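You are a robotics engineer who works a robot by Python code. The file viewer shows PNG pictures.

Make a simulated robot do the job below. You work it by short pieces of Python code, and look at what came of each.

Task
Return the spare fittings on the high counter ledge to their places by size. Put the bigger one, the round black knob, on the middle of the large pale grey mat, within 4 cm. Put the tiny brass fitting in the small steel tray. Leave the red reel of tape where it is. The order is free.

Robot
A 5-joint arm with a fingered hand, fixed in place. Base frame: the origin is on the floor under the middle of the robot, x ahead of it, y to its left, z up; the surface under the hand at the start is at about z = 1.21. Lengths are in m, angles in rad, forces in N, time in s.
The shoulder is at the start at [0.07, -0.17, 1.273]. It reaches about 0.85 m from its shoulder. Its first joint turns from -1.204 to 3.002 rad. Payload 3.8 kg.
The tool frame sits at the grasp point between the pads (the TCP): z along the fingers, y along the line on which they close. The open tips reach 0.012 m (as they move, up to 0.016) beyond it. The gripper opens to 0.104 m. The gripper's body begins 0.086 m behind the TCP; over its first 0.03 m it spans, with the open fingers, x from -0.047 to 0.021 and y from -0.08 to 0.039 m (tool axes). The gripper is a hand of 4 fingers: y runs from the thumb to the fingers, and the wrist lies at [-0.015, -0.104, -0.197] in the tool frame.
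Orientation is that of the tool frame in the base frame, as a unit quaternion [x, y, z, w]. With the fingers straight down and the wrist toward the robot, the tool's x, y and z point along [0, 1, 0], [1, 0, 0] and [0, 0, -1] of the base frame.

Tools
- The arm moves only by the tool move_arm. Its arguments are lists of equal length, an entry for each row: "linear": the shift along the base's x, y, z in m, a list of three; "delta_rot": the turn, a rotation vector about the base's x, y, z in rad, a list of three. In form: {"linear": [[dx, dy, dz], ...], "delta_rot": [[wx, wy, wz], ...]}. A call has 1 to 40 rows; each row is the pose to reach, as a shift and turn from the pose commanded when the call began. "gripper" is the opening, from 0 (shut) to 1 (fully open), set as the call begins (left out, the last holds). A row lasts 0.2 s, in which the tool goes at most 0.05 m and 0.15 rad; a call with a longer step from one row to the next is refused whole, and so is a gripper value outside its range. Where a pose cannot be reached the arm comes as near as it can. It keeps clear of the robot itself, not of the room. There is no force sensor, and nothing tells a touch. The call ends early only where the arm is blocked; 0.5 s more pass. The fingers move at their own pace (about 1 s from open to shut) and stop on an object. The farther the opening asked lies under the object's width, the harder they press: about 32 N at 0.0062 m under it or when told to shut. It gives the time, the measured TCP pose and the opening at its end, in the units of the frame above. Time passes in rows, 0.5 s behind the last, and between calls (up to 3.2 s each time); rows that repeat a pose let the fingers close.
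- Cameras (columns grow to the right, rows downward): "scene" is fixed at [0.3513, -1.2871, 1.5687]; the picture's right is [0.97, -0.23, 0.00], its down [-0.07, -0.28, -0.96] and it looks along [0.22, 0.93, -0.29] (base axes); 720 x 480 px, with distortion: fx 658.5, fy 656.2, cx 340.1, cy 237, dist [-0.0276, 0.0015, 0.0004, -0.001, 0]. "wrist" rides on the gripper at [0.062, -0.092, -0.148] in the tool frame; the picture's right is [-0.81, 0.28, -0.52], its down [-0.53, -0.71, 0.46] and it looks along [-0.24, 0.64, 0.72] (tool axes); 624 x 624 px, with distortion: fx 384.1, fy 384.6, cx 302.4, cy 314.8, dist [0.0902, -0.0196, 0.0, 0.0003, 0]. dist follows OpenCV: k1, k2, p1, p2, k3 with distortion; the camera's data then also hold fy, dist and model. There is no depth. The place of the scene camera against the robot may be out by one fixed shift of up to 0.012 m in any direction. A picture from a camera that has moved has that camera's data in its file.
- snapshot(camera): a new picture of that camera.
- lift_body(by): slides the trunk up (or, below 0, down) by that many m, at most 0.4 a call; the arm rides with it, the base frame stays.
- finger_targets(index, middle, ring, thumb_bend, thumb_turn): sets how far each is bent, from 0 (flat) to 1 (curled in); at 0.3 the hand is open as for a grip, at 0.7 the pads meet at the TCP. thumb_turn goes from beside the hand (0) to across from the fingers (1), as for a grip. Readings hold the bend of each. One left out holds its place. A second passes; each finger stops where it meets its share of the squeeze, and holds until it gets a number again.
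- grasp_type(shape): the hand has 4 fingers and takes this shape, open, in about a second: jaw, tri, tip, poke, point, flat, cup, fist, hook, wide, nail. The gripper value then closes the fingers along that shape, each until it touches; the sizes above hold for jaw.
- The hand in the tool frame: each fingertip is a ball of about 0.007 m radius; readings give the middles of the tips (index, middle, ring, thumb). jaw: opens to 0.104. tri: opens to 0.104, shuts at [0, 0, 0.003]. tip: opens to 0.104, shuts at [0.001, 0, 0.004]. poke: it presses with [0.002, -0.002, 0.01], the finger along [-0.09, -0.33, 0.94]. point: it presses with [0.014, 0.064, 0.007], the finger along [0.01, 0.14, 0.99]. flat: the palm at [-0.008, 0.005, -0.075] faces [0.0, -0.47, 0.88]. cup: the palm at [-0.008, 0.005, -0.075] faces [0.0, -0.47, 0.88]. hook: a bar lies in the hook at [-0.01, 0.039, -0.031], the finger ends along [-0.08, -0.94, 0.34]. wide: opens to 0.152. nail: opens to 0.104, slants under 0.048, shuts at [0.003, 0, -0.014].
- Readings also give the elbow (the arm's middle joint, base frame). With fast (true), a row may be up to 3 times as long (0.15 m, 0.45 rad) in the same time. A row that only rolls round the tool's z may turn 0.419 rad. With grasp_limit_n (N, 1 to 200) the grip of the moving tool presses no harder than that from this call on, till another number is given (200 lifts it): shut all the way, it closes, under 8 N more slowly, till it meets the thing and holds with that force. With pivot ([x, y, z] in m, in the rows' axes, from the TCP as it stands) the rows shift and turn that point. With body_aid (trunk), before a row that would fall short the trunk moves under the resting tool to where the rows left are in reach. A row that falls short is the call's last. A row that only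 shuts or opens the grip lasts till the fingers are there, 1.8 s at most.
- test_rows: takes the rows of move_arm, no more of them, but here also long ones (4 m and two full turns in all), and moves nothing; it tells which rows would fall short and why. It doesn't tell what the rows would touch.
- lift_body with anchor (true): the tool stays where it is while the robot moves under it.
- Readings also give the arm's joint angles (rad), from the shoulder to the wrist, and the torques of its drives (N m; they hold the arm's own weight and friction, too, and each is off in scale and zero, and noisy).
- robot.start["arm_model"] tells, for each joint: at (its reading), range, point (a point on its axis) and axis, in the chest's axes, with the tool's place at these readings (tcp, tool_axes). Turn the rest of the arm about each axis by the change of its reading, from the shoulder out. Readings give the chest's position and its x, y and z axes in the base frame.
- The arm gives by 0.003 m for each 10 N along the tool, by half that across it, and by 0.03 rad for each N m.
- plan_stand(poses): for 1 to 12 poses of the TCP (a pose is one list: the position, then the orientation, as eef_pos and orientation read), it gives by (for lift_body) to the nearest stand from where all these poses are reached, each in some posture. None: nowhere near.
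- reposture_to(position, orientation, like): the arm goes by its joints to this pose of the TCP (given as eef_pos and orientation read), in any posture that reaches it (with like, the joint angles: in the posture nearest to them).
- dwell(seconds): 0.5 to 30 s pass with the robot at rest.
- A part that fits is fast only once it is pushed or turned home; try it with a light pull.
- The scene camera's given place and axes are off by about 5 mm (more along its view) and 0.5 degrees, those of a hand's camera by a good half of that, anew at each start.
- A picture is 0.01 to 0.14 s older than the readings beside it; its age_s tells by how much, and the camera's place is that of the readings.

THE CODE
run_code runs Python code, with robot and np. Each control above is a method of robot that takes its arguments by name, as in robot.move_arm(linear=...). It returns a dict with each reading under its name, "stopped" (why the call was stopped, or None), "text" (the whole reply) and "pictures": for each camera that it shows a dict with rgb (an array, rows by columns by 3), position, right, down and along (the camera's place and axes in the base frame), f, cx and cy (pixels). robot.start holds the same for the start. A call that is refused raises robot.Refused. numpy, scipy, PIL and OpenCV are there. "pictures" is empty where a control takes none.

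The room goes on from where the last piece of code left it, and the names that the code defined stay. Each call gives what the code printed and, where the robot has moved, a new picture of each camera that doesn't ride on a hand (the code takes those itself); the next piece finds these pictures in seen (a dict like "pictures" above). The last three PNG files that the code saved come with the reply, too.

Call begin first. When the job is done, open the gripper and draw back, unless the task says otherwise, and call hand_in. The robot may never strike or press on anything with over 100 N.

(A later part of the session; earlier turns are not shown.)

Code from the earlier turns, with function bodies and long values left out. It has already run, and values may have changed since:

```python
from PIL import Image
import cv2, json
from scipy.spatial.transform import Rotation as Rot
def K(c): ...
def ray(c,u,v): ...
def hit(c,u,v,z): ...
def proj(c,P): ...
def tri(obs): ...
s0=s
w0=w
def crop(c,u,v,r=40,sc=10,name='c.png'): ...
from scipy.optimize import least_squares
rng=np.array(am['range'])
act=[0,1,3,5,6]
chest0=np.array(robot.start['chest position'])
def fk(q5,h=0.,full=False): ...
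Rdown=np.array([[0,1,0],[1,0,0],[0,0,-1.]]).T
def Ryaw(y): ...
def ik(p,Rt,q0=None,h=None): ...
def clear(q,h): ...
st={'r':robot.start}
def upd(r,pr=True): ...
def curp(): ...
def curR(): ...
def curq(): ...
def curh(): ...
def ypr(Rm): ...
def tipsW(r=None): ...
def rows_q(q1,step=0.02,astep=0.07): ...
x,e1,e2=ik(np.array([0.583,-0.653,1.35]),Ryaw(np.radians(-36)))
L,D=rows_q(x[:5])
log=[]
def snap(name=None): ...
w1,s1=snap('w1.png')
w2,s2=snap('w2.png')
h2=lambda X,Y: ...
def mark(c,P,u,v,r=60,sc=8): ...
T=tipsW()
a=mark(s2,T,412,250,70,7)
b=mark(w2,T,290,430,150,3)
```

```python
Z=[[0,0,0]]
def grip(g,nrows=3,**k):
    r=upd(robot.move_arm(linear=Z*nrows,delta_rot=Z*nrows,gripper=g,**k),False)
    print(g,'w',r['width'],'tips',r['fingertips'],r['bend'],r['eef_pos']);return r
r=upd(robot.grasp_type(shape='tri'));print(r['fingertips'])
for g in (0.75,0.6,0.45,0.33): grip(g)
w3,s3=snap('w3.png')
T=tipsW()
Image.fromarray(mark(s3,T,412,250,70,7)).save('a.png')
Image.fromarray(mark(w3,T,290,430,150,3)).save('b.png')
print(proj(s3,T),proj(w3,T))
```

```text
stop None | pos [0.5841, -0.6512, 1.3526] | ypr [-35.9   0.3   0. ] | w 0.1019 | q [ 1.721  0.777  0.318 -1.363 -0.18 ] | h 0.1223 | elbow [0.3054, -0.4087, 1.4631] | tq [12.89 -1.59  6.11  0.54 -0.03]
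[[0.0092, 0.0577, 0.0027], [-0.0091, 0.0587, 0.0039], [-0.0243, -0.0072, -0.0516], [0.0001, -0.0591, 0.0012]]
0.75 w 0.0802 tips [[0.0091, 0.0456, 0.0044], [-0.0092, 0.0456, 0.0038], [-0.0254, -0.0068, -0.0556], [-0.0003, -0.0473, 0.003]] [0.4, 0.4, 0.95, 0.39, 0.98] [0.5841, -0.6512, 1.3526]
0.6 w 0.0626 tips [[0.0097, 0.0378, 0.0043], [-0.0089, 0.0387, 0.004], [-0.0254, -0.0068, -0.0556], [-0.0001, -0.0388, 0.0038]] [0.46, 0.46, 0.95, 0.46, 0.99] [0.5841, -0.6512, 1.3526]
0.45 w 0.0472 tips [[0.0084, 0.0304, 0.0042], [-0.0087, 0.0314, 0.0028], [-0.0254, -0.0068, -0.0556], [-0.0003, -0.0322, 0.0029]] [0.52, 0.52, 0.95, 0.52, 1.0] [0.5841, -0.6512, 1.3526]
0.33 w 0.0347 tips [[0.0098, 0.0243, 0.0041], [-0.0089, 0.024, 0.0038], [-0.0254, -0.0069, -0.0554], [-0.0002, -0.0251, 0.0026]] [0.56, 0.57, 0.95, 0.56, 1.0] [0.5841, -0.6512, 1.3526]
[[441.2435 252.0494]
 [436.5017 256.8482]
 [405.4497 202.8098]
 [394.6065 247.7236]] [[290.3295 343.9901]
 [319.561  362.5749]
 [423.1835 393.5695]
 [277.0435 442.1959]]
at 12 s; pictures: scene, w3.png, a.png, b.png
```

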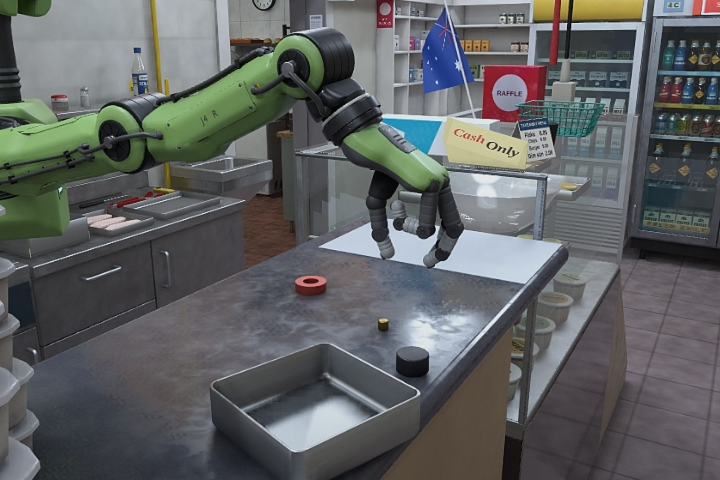

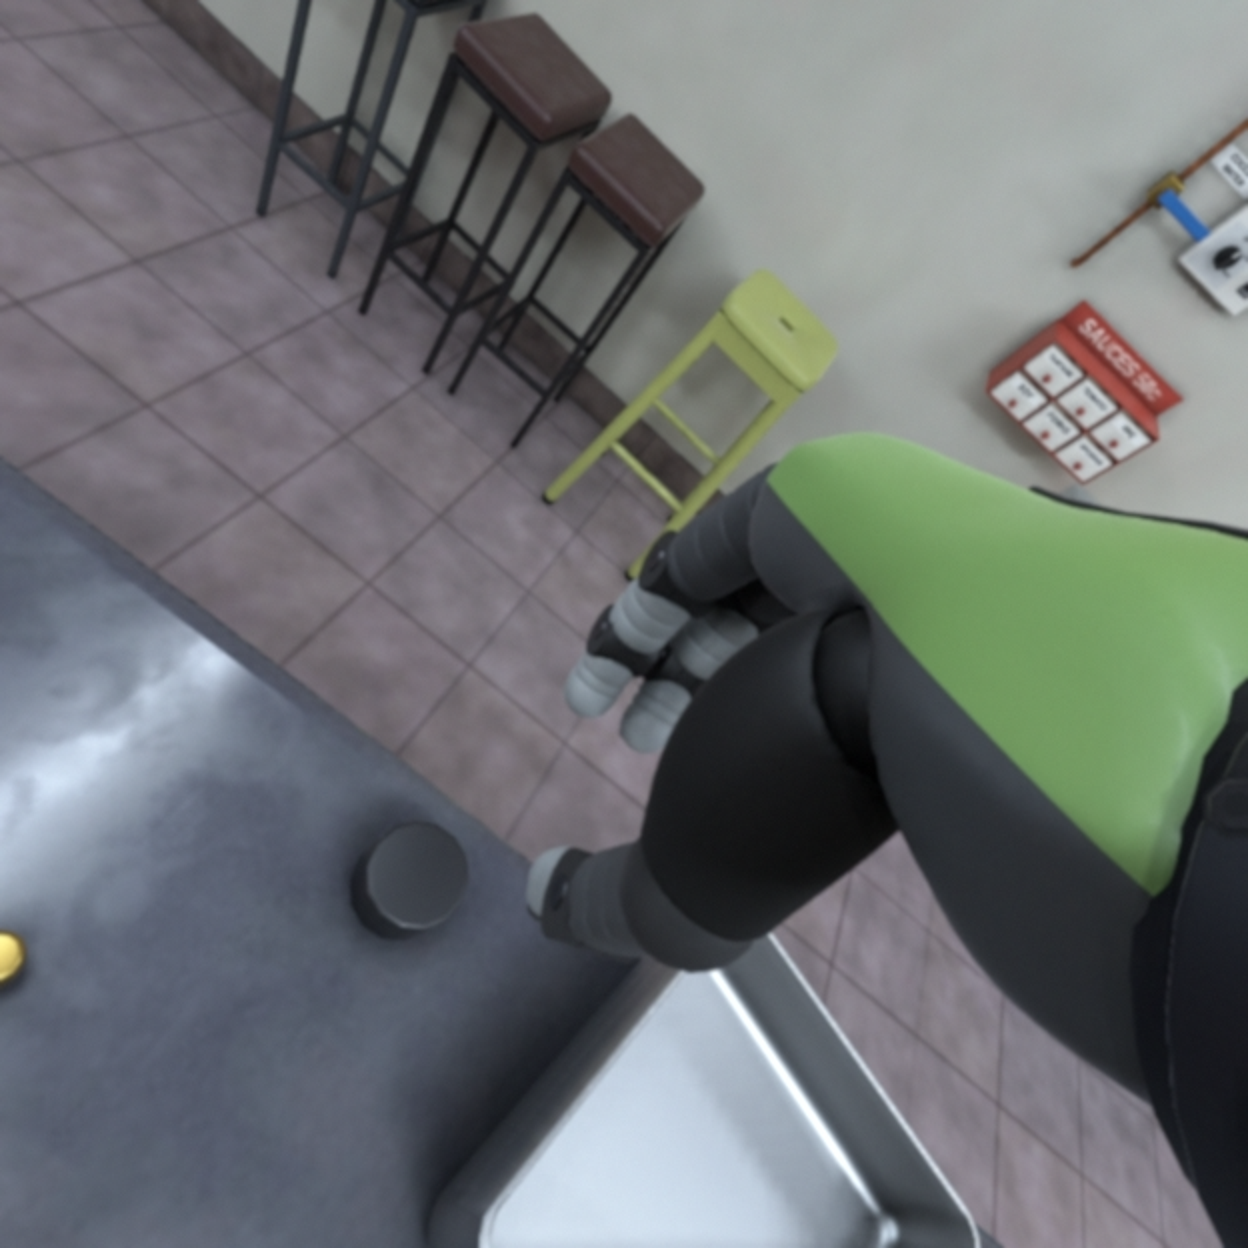

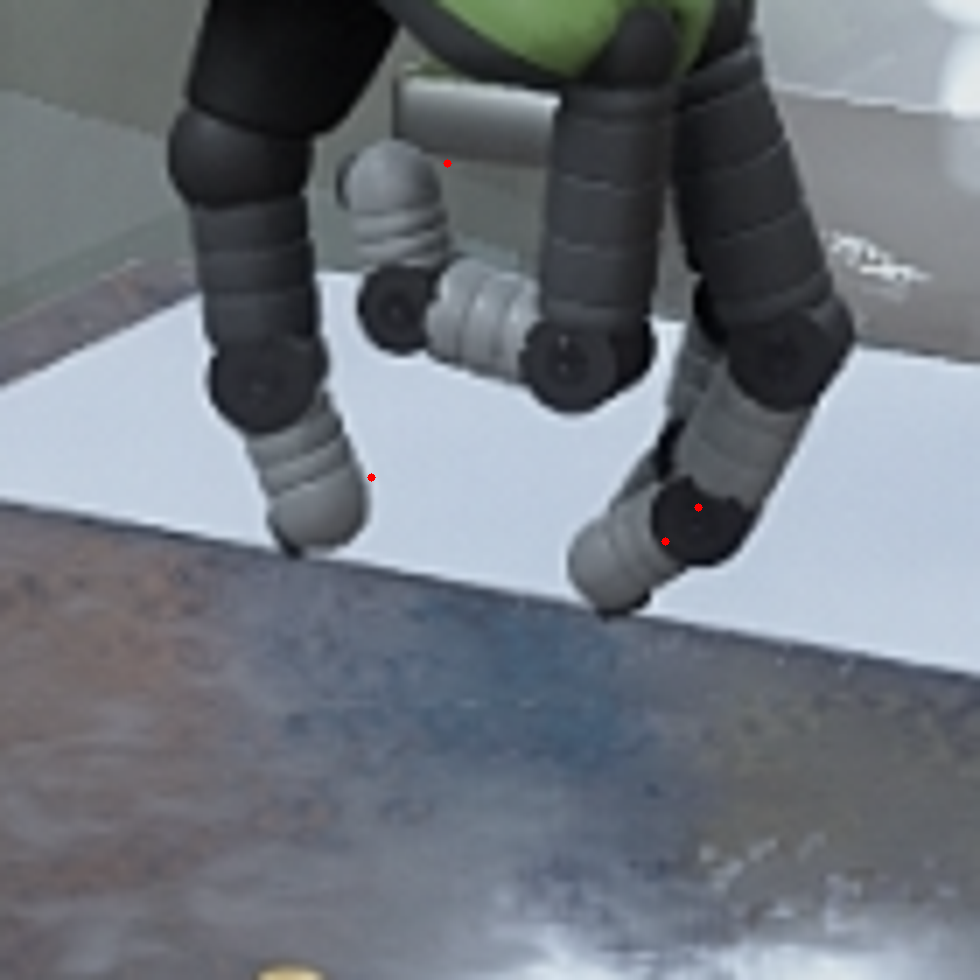

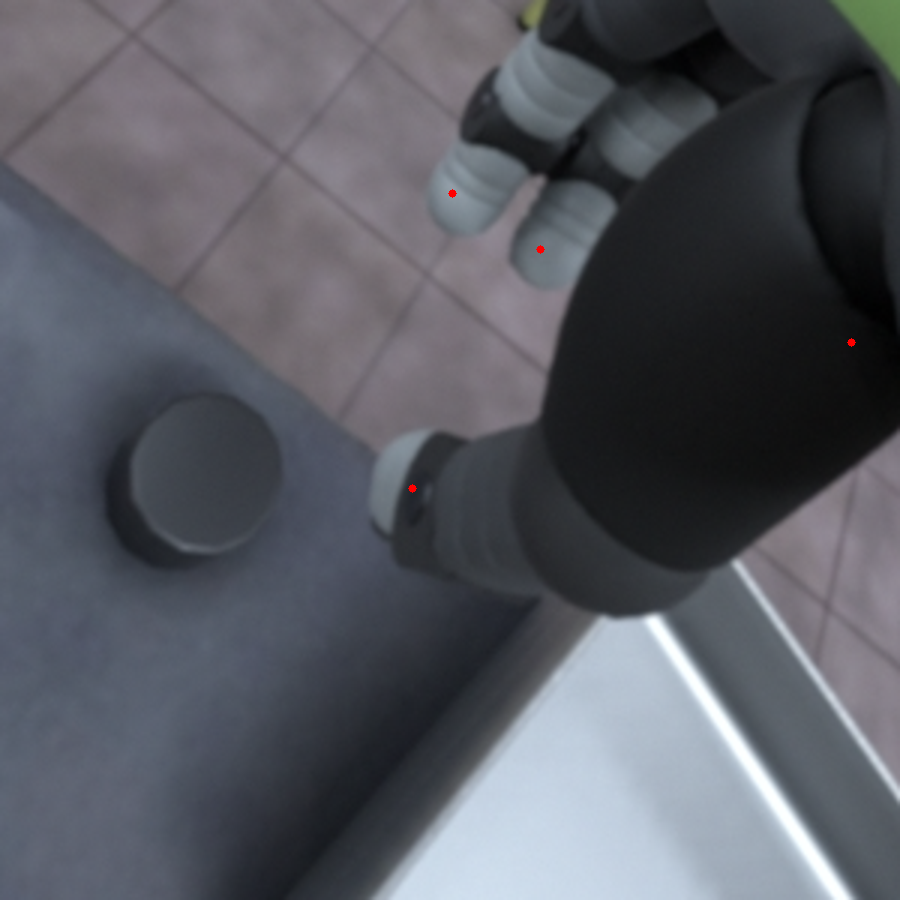

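```python
def goto(p,Rt=None,step=0.01,astep=0.05,hold=0,**k):
    pa,Ra=curp(),curR()
    d=np.array(p)-pa; rv=np.zeros(3) if Rt is None else Rot.from_matrix(Rt@Ra.T).as_rotvec()
    N=int(max(1,np.ceil(np.linalg.norm(d)/step),np.ceil(np.linalg.norm(rv)/astep)))
    L=[(d*i/N).tolist() for i in range(1,N+1)];D=[(rv*i/N).tolist() for i in range(1,N+1)]
    L+=[L[-1]]*hold;D+=[D[-1]]*hold
    return upd(robot.move_arm(linear=L,delta_rot=D,**k))
grip(0.7)
x,e1,e2=ik(np.array([0.590,-0.654,1.35]),Ryaw(np.radians(-37)));print(x,e1,e2)
goto([0.590,-0.654,1.3526],Ryaw(np.radians(-37)))
upd(robot.lift_body(by=-0.08))
w4,s4=snap('w4.png')
```

```text
0.7 w 0.0703 tips [[0.0092, 0.0432, 0.0037], [-0.009, 0.0432, 0.003], [-0.0254, -0.0069, -0.0554], [-0.0007, -0.0442, 0.003]] [0.42, 0.42, 0.95, 0.45, 0.99] [0.5841, -0.6512, 1.3526]
[ 1.7039  0.7739  0.2862 -1.3127 -0.1543  0.1338] 1.2649238169878558e-10 3.843843180757436e-10
stop None | pos [0.5869, -0.6524, 1.3536] | ypr [-36.4  -0.1   0.1] | w 0.0703 | q [ 1.717  0.775  0.319 -1.356 -0.168] | h 0.1223 | elbow [0.3051, -0.4064, 1.4635] | tq [13.25 -2.04  5.87  0.61  0.02]
stop None | pos [0.586, -0.6503, 1.2741] | ypr [-36.5  -0.3   0.1] | w 0.0703 | q [ 1.717  0.775  0.339 -1.37  -0.166] | h 0.0379 | elbow [0.3081, -0.4055, 1.3785] | tq [13.1  -1.8   5.75  0.62 -0.01]
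at 16 s; pictures: scene, w4.png
```

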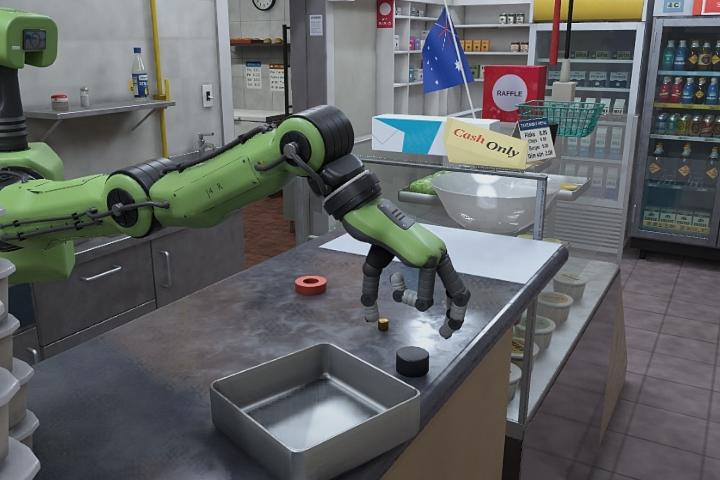

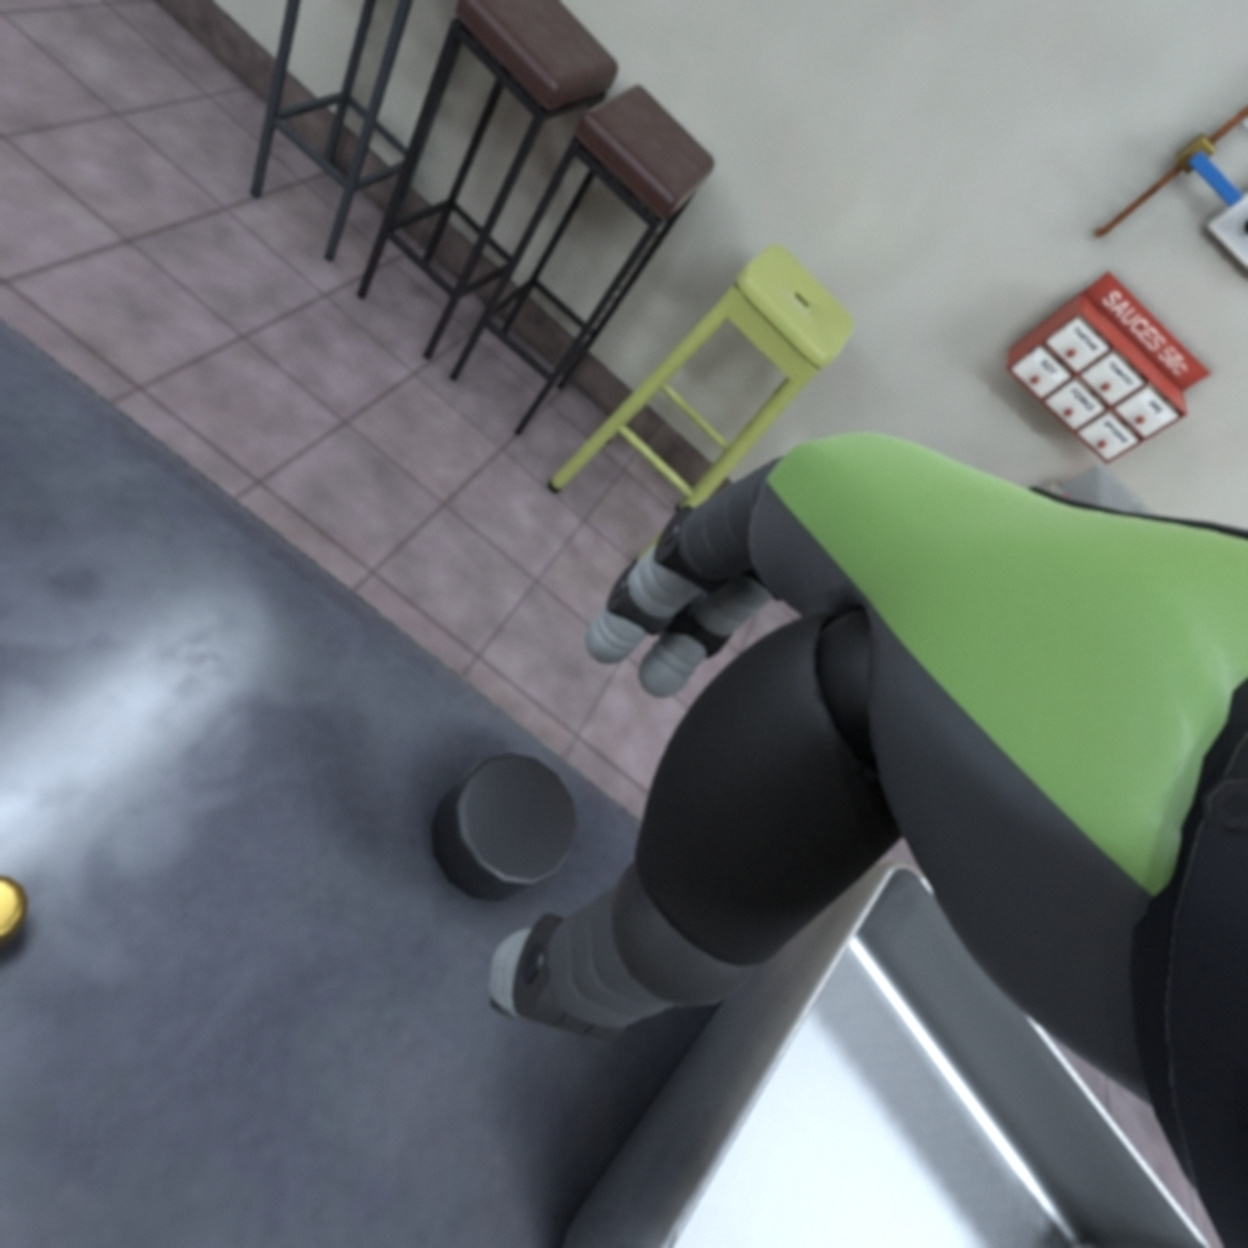

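```python
def corr(c,x,kind,Rtool=None):
    c=dict(c);B=np.stack([c['right'],c['down'],c['along']],1)
    B2=B@Rot.from_rotvec(x[3:6]).as_matrix()
    c['position']=np.array(c['position'])+B@x[:3];c['right'],c['down'],c['along']=B2.T
    return c
T2=tipsW(log[1]['r']);T3=tipsW(log[2]['r']);T4=tipsW(log[3]['r'])
cs=lambda X,Y:(342+X/7-0.5,180+Y/7-0.5)
cw=lambda X,Y:(140+X/3-0.5,280+Y/3-0.5)
known=[('s',s3,T3[3],cs(322,502),1),('s',s3,T3[1],cs(610,566),1),('s',s3,T3[2],cs(395,186),1),('s',s2,T2[3],cs(115,476),1),('s',s2,T2[2],cs(820,606),1),
 ('w',w3,T3[0],cw(464,202),2),('w',w3,T3[1],cw(548,253),2),('w',w2,T2[0],cw(527,73),2),('w',w2,T2[1],cw(598,121),2),('w',w4,T4[0],h2(608,641),2),('w',w4,T4[1],h2(662,673),2),('w',w3,T3[3],cw(417,480),3)]
obs={'knob':[('w',w1,h2(516,898)),('w',w2,h2(415.5,876)),('w',w4,h2(517,818)),('s',s0,(412.2,353.5))],
 'brass':[('w',w1,h2(359,819)),('w',w0,(213,377)),('s',s0,(382.8,320))],
 'm4':[('w',w1,h2(402,493)),('w',w0,(227,198)),('s',s0,(524,283.5))],
 'm3':[('w',w1,h2(320,268)),('w',w0,(177,73)),('s',s0,(562,244.5))]}
def ba():
    names=list(obs)
    x0=np.r_[np.zeros(12),np.concatenate([tri([(c,*uv) for k,c,uv in obs[nm]])[0] for nm in names])]
    def f(x):
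        X={'s':x[:6],'w':x[6:12]}
        res=[x[:3]/0.009,x[3:6]/0.009,x[6:9]/0.003,x[9:12]/0.005]
        for k,c,P,uv,sg in known: res.append((proj(corr(c,X[k],k),P)[0]-uv)/sg)
        for i,nm in enumerate(names):
            for k,c,uv in obs[nm]: res.append((proj(corr(c,X[k],k),x[12+3*i:15+3*i])[0]-uv)/(0.7 if k=='s' else 1.0))
        return np.concatenate(res)
    r=least_squares(f,x0,x_scale=0.001)
    cov=np.linalg.inv(r.jac.T@r.jac)
    print('s',r.x[:6],'w',r.x[6:12],'cost',r.cost)
    out={}
    for i,nm in enumerate(names): out[nm]=r.x[12+3*i:15+3*i];print(nm,out[nm],np.sqrt(np.diag(cov))[12+3*i:15+3*i])
    return r.x[:6],r.x[6:12],out,r
xs,xw,PT,rr=ba();print(rr.fun[12:].round(1))
S=corr(s0,xs,'s')
# knob bottom front edge / top front edge, brass likewise
for nm,rad,(u,v) in [('knob',0.0187,(412.2,376.8)),('brass',0.0068,(382.8,330.8))]:
    C=PT[nm];d=(C-S['position'])*[1,1,0];d/=np.linalg.norm(d);F=C-rad*d
    o,dd=ray(S,u,v);t=((F-o)@d)/(dd@d);print(nm,'bottom z',(o+t*dd)[2],'dist',np.linalg.norm(C-o))
```

```text
s [ 0.0025  0.001  -0.0037  0.0072  0.0069  0.0058] w [-0.0006 -0.0008 -0.002   0.0034 -0.0008 -0.0019] cost 7.555851509890866
knob [ 0.5904 -0.6512  1.2302] [0.0006 0.0008 0.0012]
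brass [ 0.5904 -0.5373  1.2231] [0.0012 0.0012 0.0016]
m4 [ 0.8478 -0.4382  1.2142] [0.003  0.0021 0.0027]
m3 [ 1.0172 -0.2701  1.2148] [0.0057 0.0038 0.0042]
[ 0.  -0.   0.5 -0.4 -0.1  0.4  0.8 -1.  -0.5  0.5 -1.2 -0.2 -0.7  0.5
  0.3  0.5  0.2 -0.2  0.5 -0.9  0.4 -0.5  0.1  1.5  0.  -0.4 -0.1  0.6
  0.2 -0.4 -0.1  0.2  0.3 -0.3  0.1 -0.2 -0.5  0.2 -0.4 -0.1  0.5 -0.2
 -0.2  0.2 -0.9  0.3  0.3  0.2  0.3 -0.4]
knob bottom z 1.2109240061564626 dist 0.7621947531300473
brass bottom z 1.2111400086286257 dist 0.8629173815143801
at 16 s; pictures: none, as the robot has not moved
```

```python
def plan(p,Rt):
    pf,Rf=fk(curq(),curh()); dp=curp()-pf
    x,e1,e2=ik(np.array(p)-dp,Rt,np.clip(curq(),rng[act,0]+1e-4,rng[act,1]-1e-4))
    return x,e1,e2
def goq(q1,step=0.02,astep=0.07,hold=1,**k):
    L,D=rows_q(q1,step,astep);L+=[L[-1]]*hold;D+=[D[-1]]*hold
    return upd(robot.move_arm(linear=L,delta_rot=D,**k))
KN=np.array([0.5904,-0.6512])
x,e1,e2=plan([*KN,1.225],Ryaw(np.radians(-37)));print(x,e1,e2,clear(x[:5],x[5]))
goq(x[:5],step=0.005)
upd(robot.lift_body(by=1.245-curp()[2]))
w5,s5=snap('w5.png')
print(tipsW())
```

```text
[ 1.703   0.7728  0.3035 -1.3294 -0.1531  0.0049] 1.6345155135991635e-10 3.79270479632917e-10 (np.float64(0.12575807278296267), array([ 0.3059, -0.407 ,  1.3403]))
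stop None | pos [0.5915, -0.6539, 1.2559] | ypr [-37.   -0.1   0.2] | w 0.0703 | q [ 1.705  0.773  0.291 -1.319 -0.154] | h 0.0379 | elbow [0.3091, -0.405, 1.3747] | tq [13.53 -0.81  5.95  0.61 -0.05]
stop None | pos [0.5901, -0.6524, 1.2458] | ypr [-36.9  -0.1   0.1] | w 0.0703 | q [ 1.707  0.773  0.293 -1.321 -0.155] | h 0.0255 | elbow [0.3063, -0.404, 1.3632] | tq [13.32 -0.87  5.89  0.63 -0.04]
[[ 0.6302 -0.671   1.2422]
 [ 0.6192 -0.6855  1.2428]
 [ 0.5692 -0.6686  1.3011]
 [ 0.5543 -0.6264  1.2428]]
at 18 s; pictures: scene, w5.png
```

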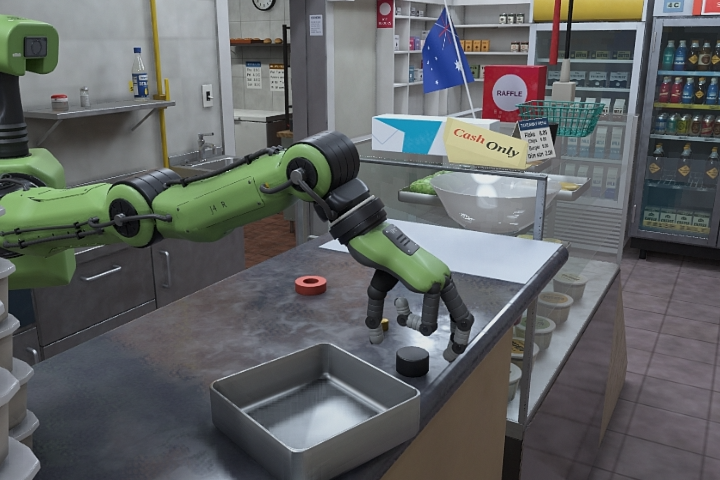

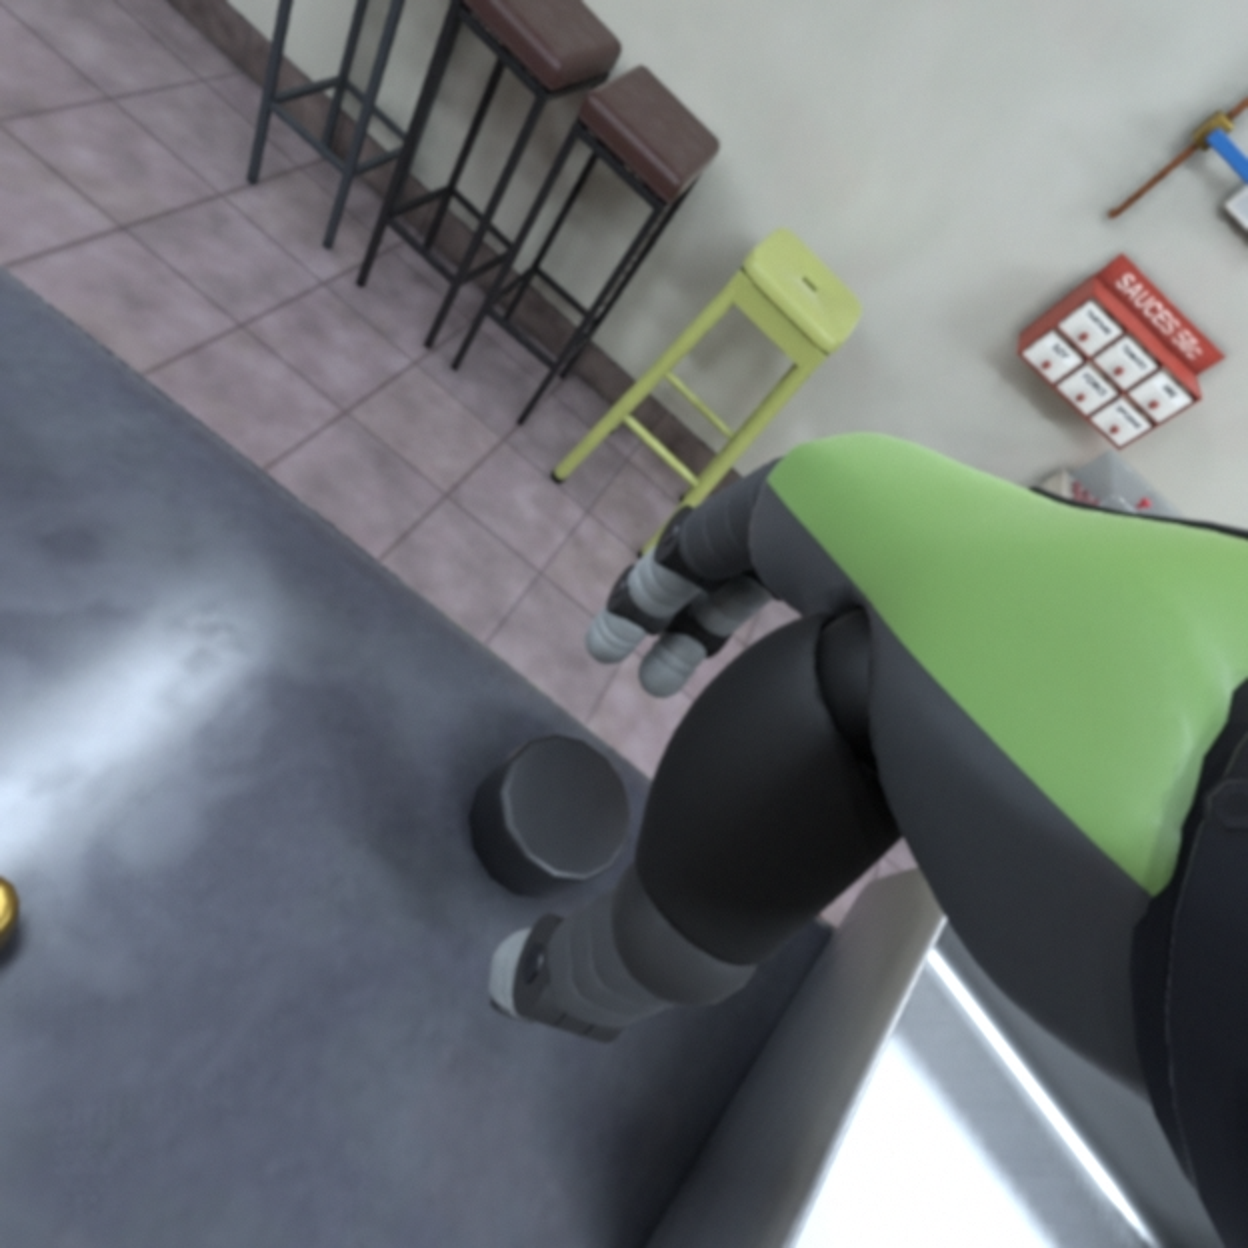

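```python
P=hit(corr(w5,xw,'w'),*h2(566,807),1.2302);print(P, curR().T@(P-curp()))
upd(robot.lift_body(by=1.2255-curp()[2]))
w6,s6=snap('w6.png')
crop(s6,412,345,60,8,'a.png');print(tipsW())
```

```text
[ 0.5888 -0.651   1.2302] [ 0.0003 -0.0019  0.0156]
stop None | pos [0.5905, -0.6534, 1.226] | ypr [-36.9  -0.2   0.1] | w 0.0703 | q [ 1.707  0.773  0.298 -1.323 -0.155] | h 0.0059 | elbow [0.3033, -0.4091, 1.3425] | tq [12.91 -0.74  5.77  0.62 -0.03]
[[ 0.6306 -0.672   1.2224]
 [ 0.6196 -0.6865  1.2231]
 [ 0.5696 -0.6695  1.2814]
 [ 0.5548 -0.6274  1.2229]]
at 19 s; pictures: scene, w6.png, a.png
```

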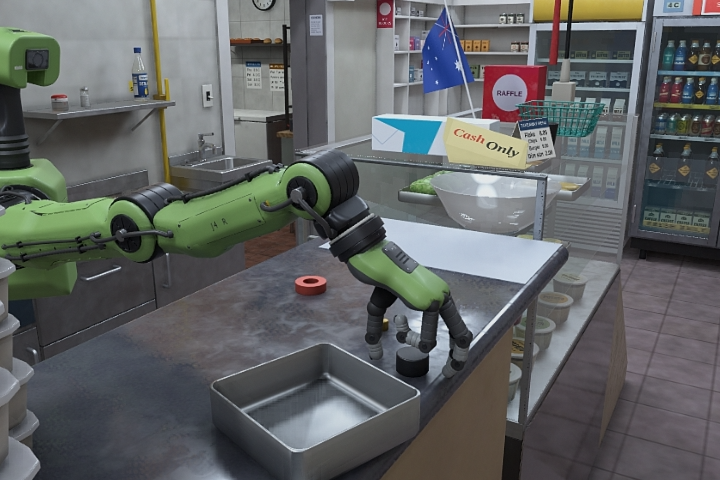

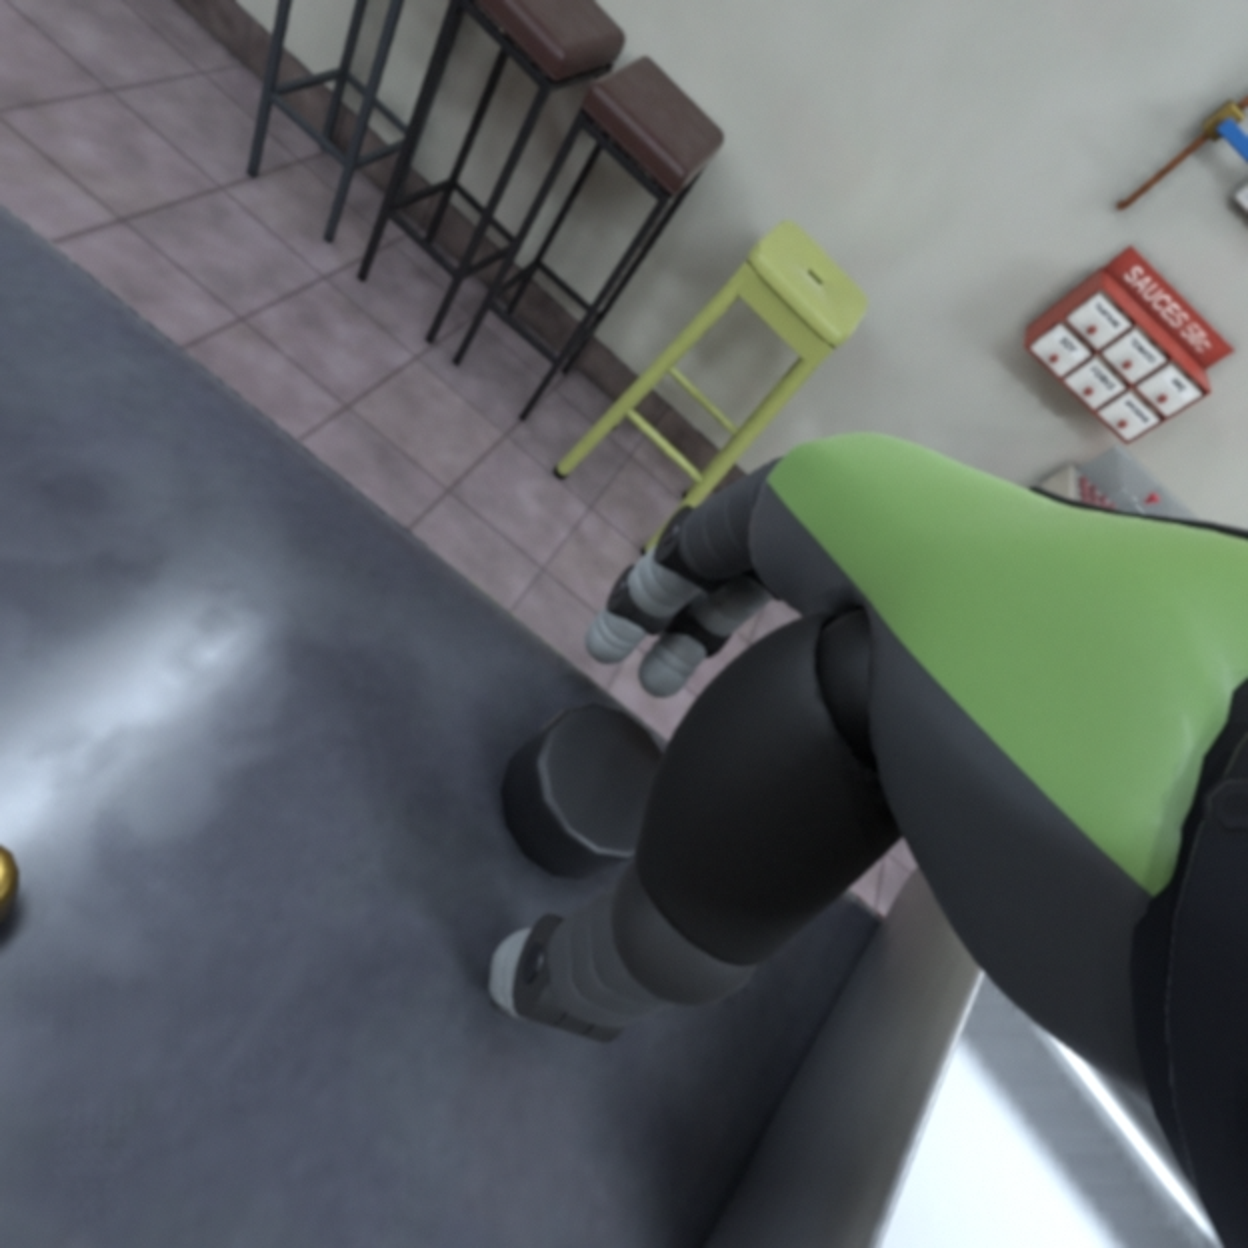

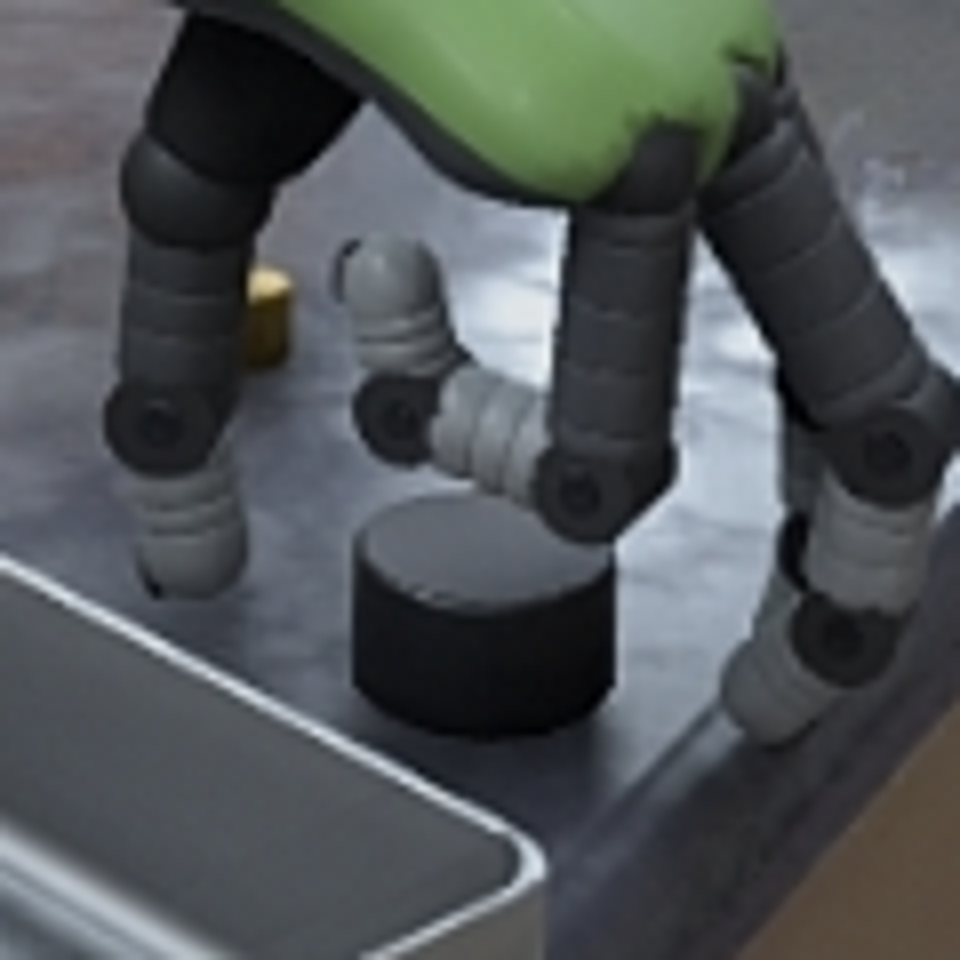

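```python
grip(0.47,grasp_limit_n=12)
grip(0.0,5,grasp_limit_n=12)
w7,s7=snap('w7.png')
crop(s7,412,345,60,8,'a.png');print(tipsW())
```

```text
0.47 w 0.0495 tips [[0.0088, 0.0322, 0.0043], [-0.0083, 0.0327, 0.0032], [-0.0254, -0.0069, -0.0554], [0.0004, -0.0322, 0.0028]] [0.51, 0.51, 0.95, 0.51, 1.0] [0.5908, -0.6535, 1.2251]
0.0 w 0.0304 tips [[0.0088, 0.0209, 0.0039], [-0.0087, 0.0219, 0.0034], [-0.0249, -0.0061, -0.0642], [-0.0002, -0.0236, 0.0036]] [0.59, 0.59, 1.0, 0.58, 1.0] [0.5908, -0.6534, 1.225]
[[ 0.6128 -0.659   1.2211]
 [ 0.6031 -0.6735  1.2216]
 [ 0.5708 -0.6697  1.2891]
 [ 0.5718 -0.6393  1.2214]]
at 23 s; pictures: scene, w7.png, a.png
```

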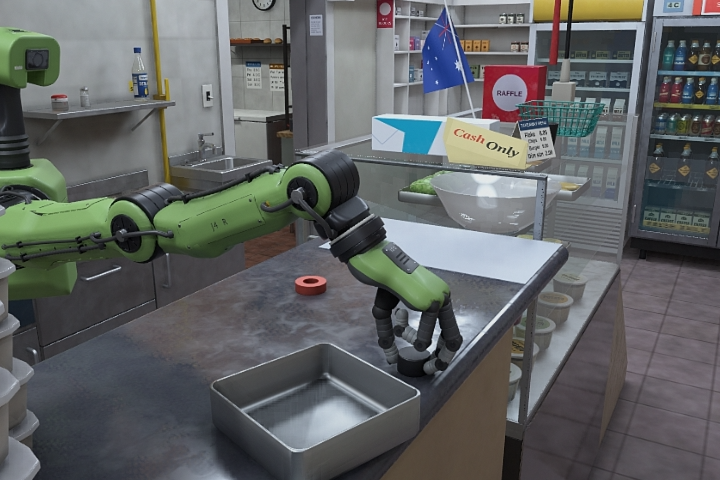

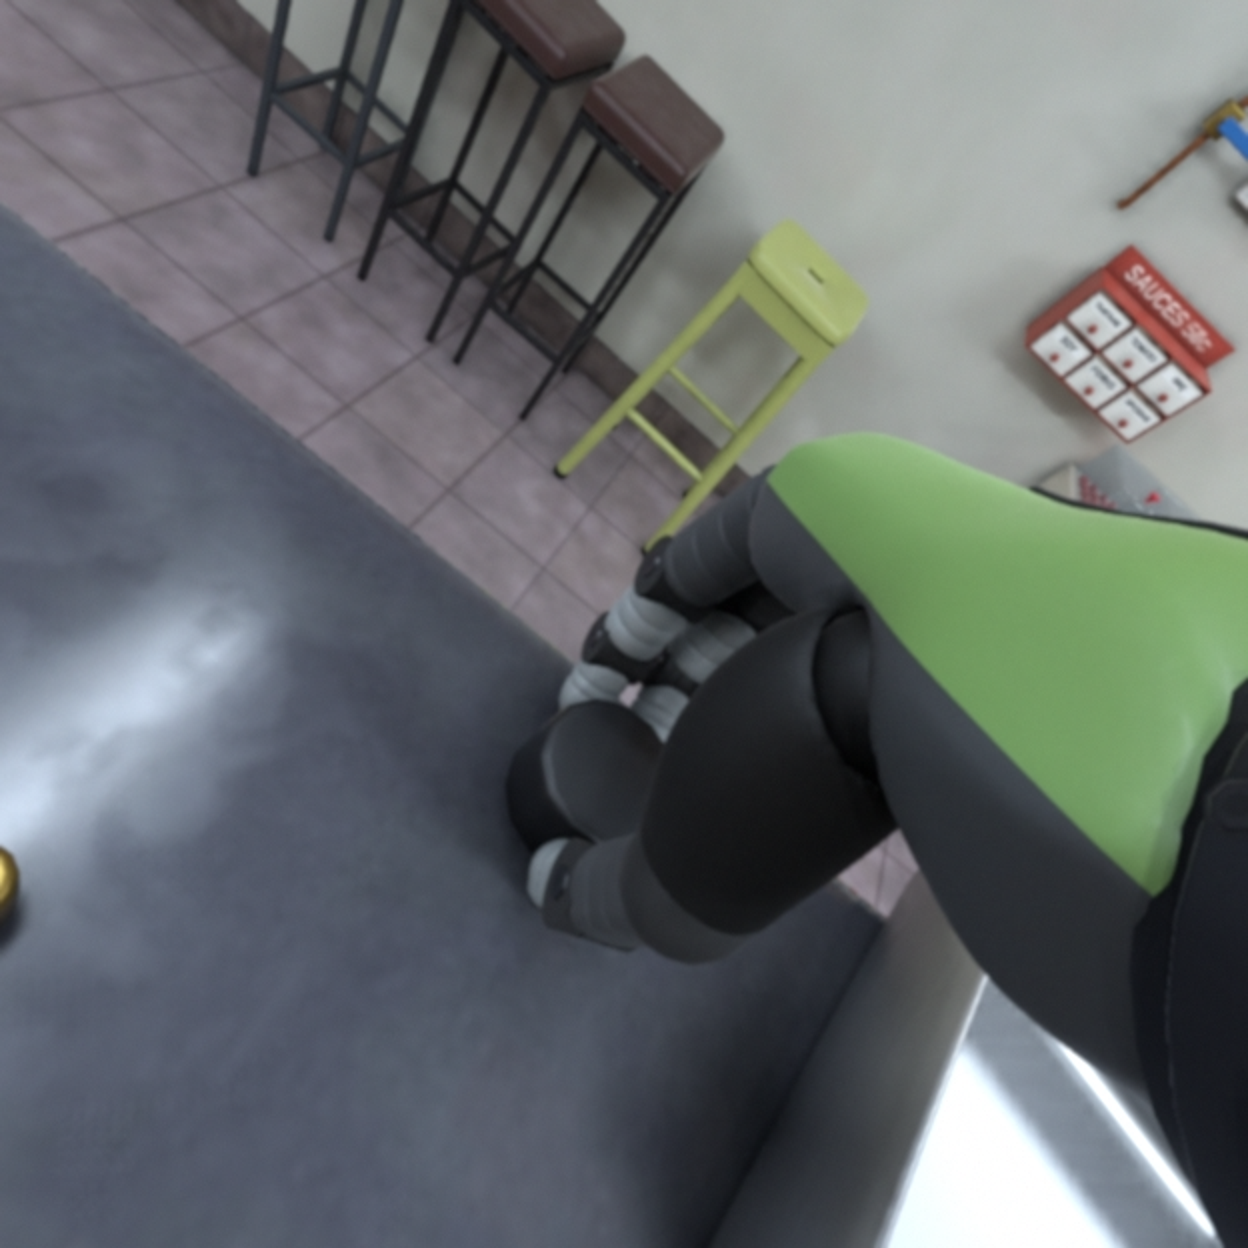

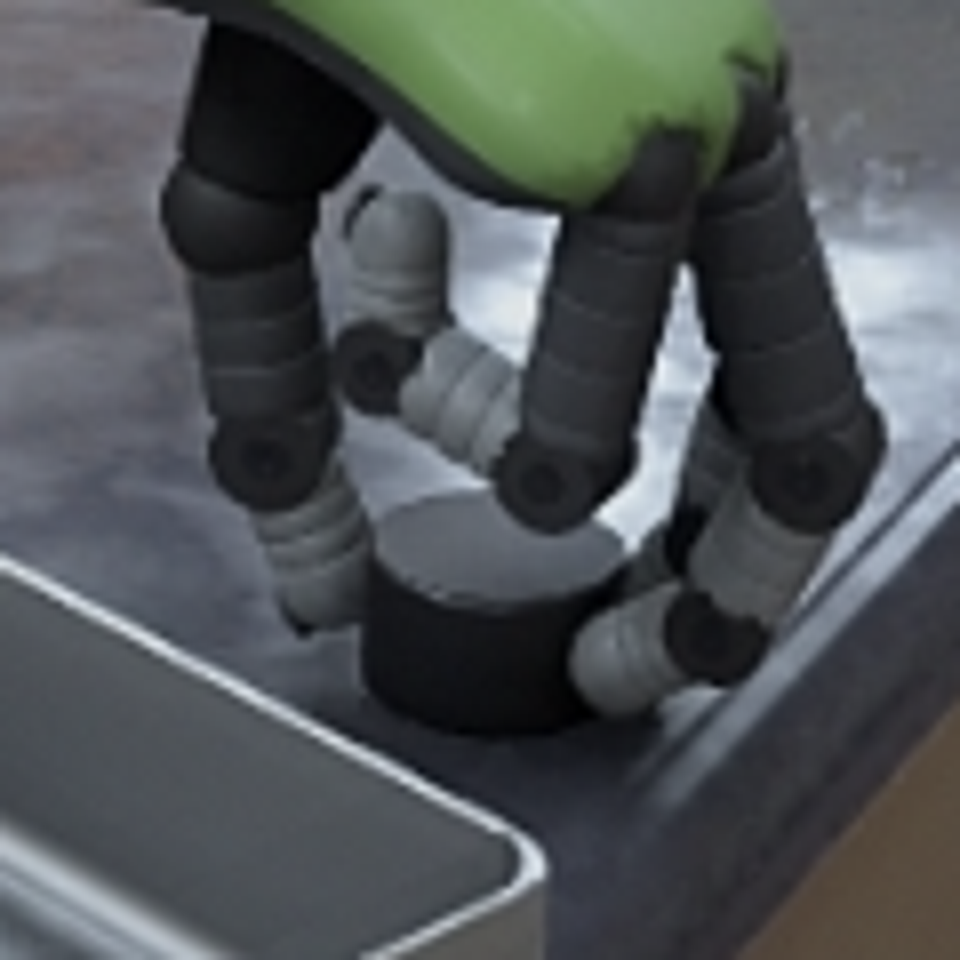

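```python
upd(robot.lift_body(by=0.02))
w8,s8=snap('w8.png')
crop(s8,412,335,60,8,'a.png');print(st['r']['fingertips'])
Image.fromarray(s0['rgb']).crop((300,200,590,300)).resize((1450,500),Image.BICUBIC).save('m.png')
```

```text
stop None | pos [0.5919, -0.6539, 1.2442] | ypr [-37.   -0.1   0.1] | w 0.0304 | q [ 1.705  0.773  0.295 -1.321 -0.154] | h 0.0262 | elbow [0.3101, -0.4069, 1.3626] | tq [12.88 -1.9   6.42  0.47 -0.01]
[[0.0088, 0.0209, 0.0039], [-0.0087, 0.0219, 0.0034], [-0.0247, -0.0043, -0.0648], [-0.0002, -0.0236, 0.0036]]
at 23 s; pictures: scene, w8.png, a.png, m.png
```

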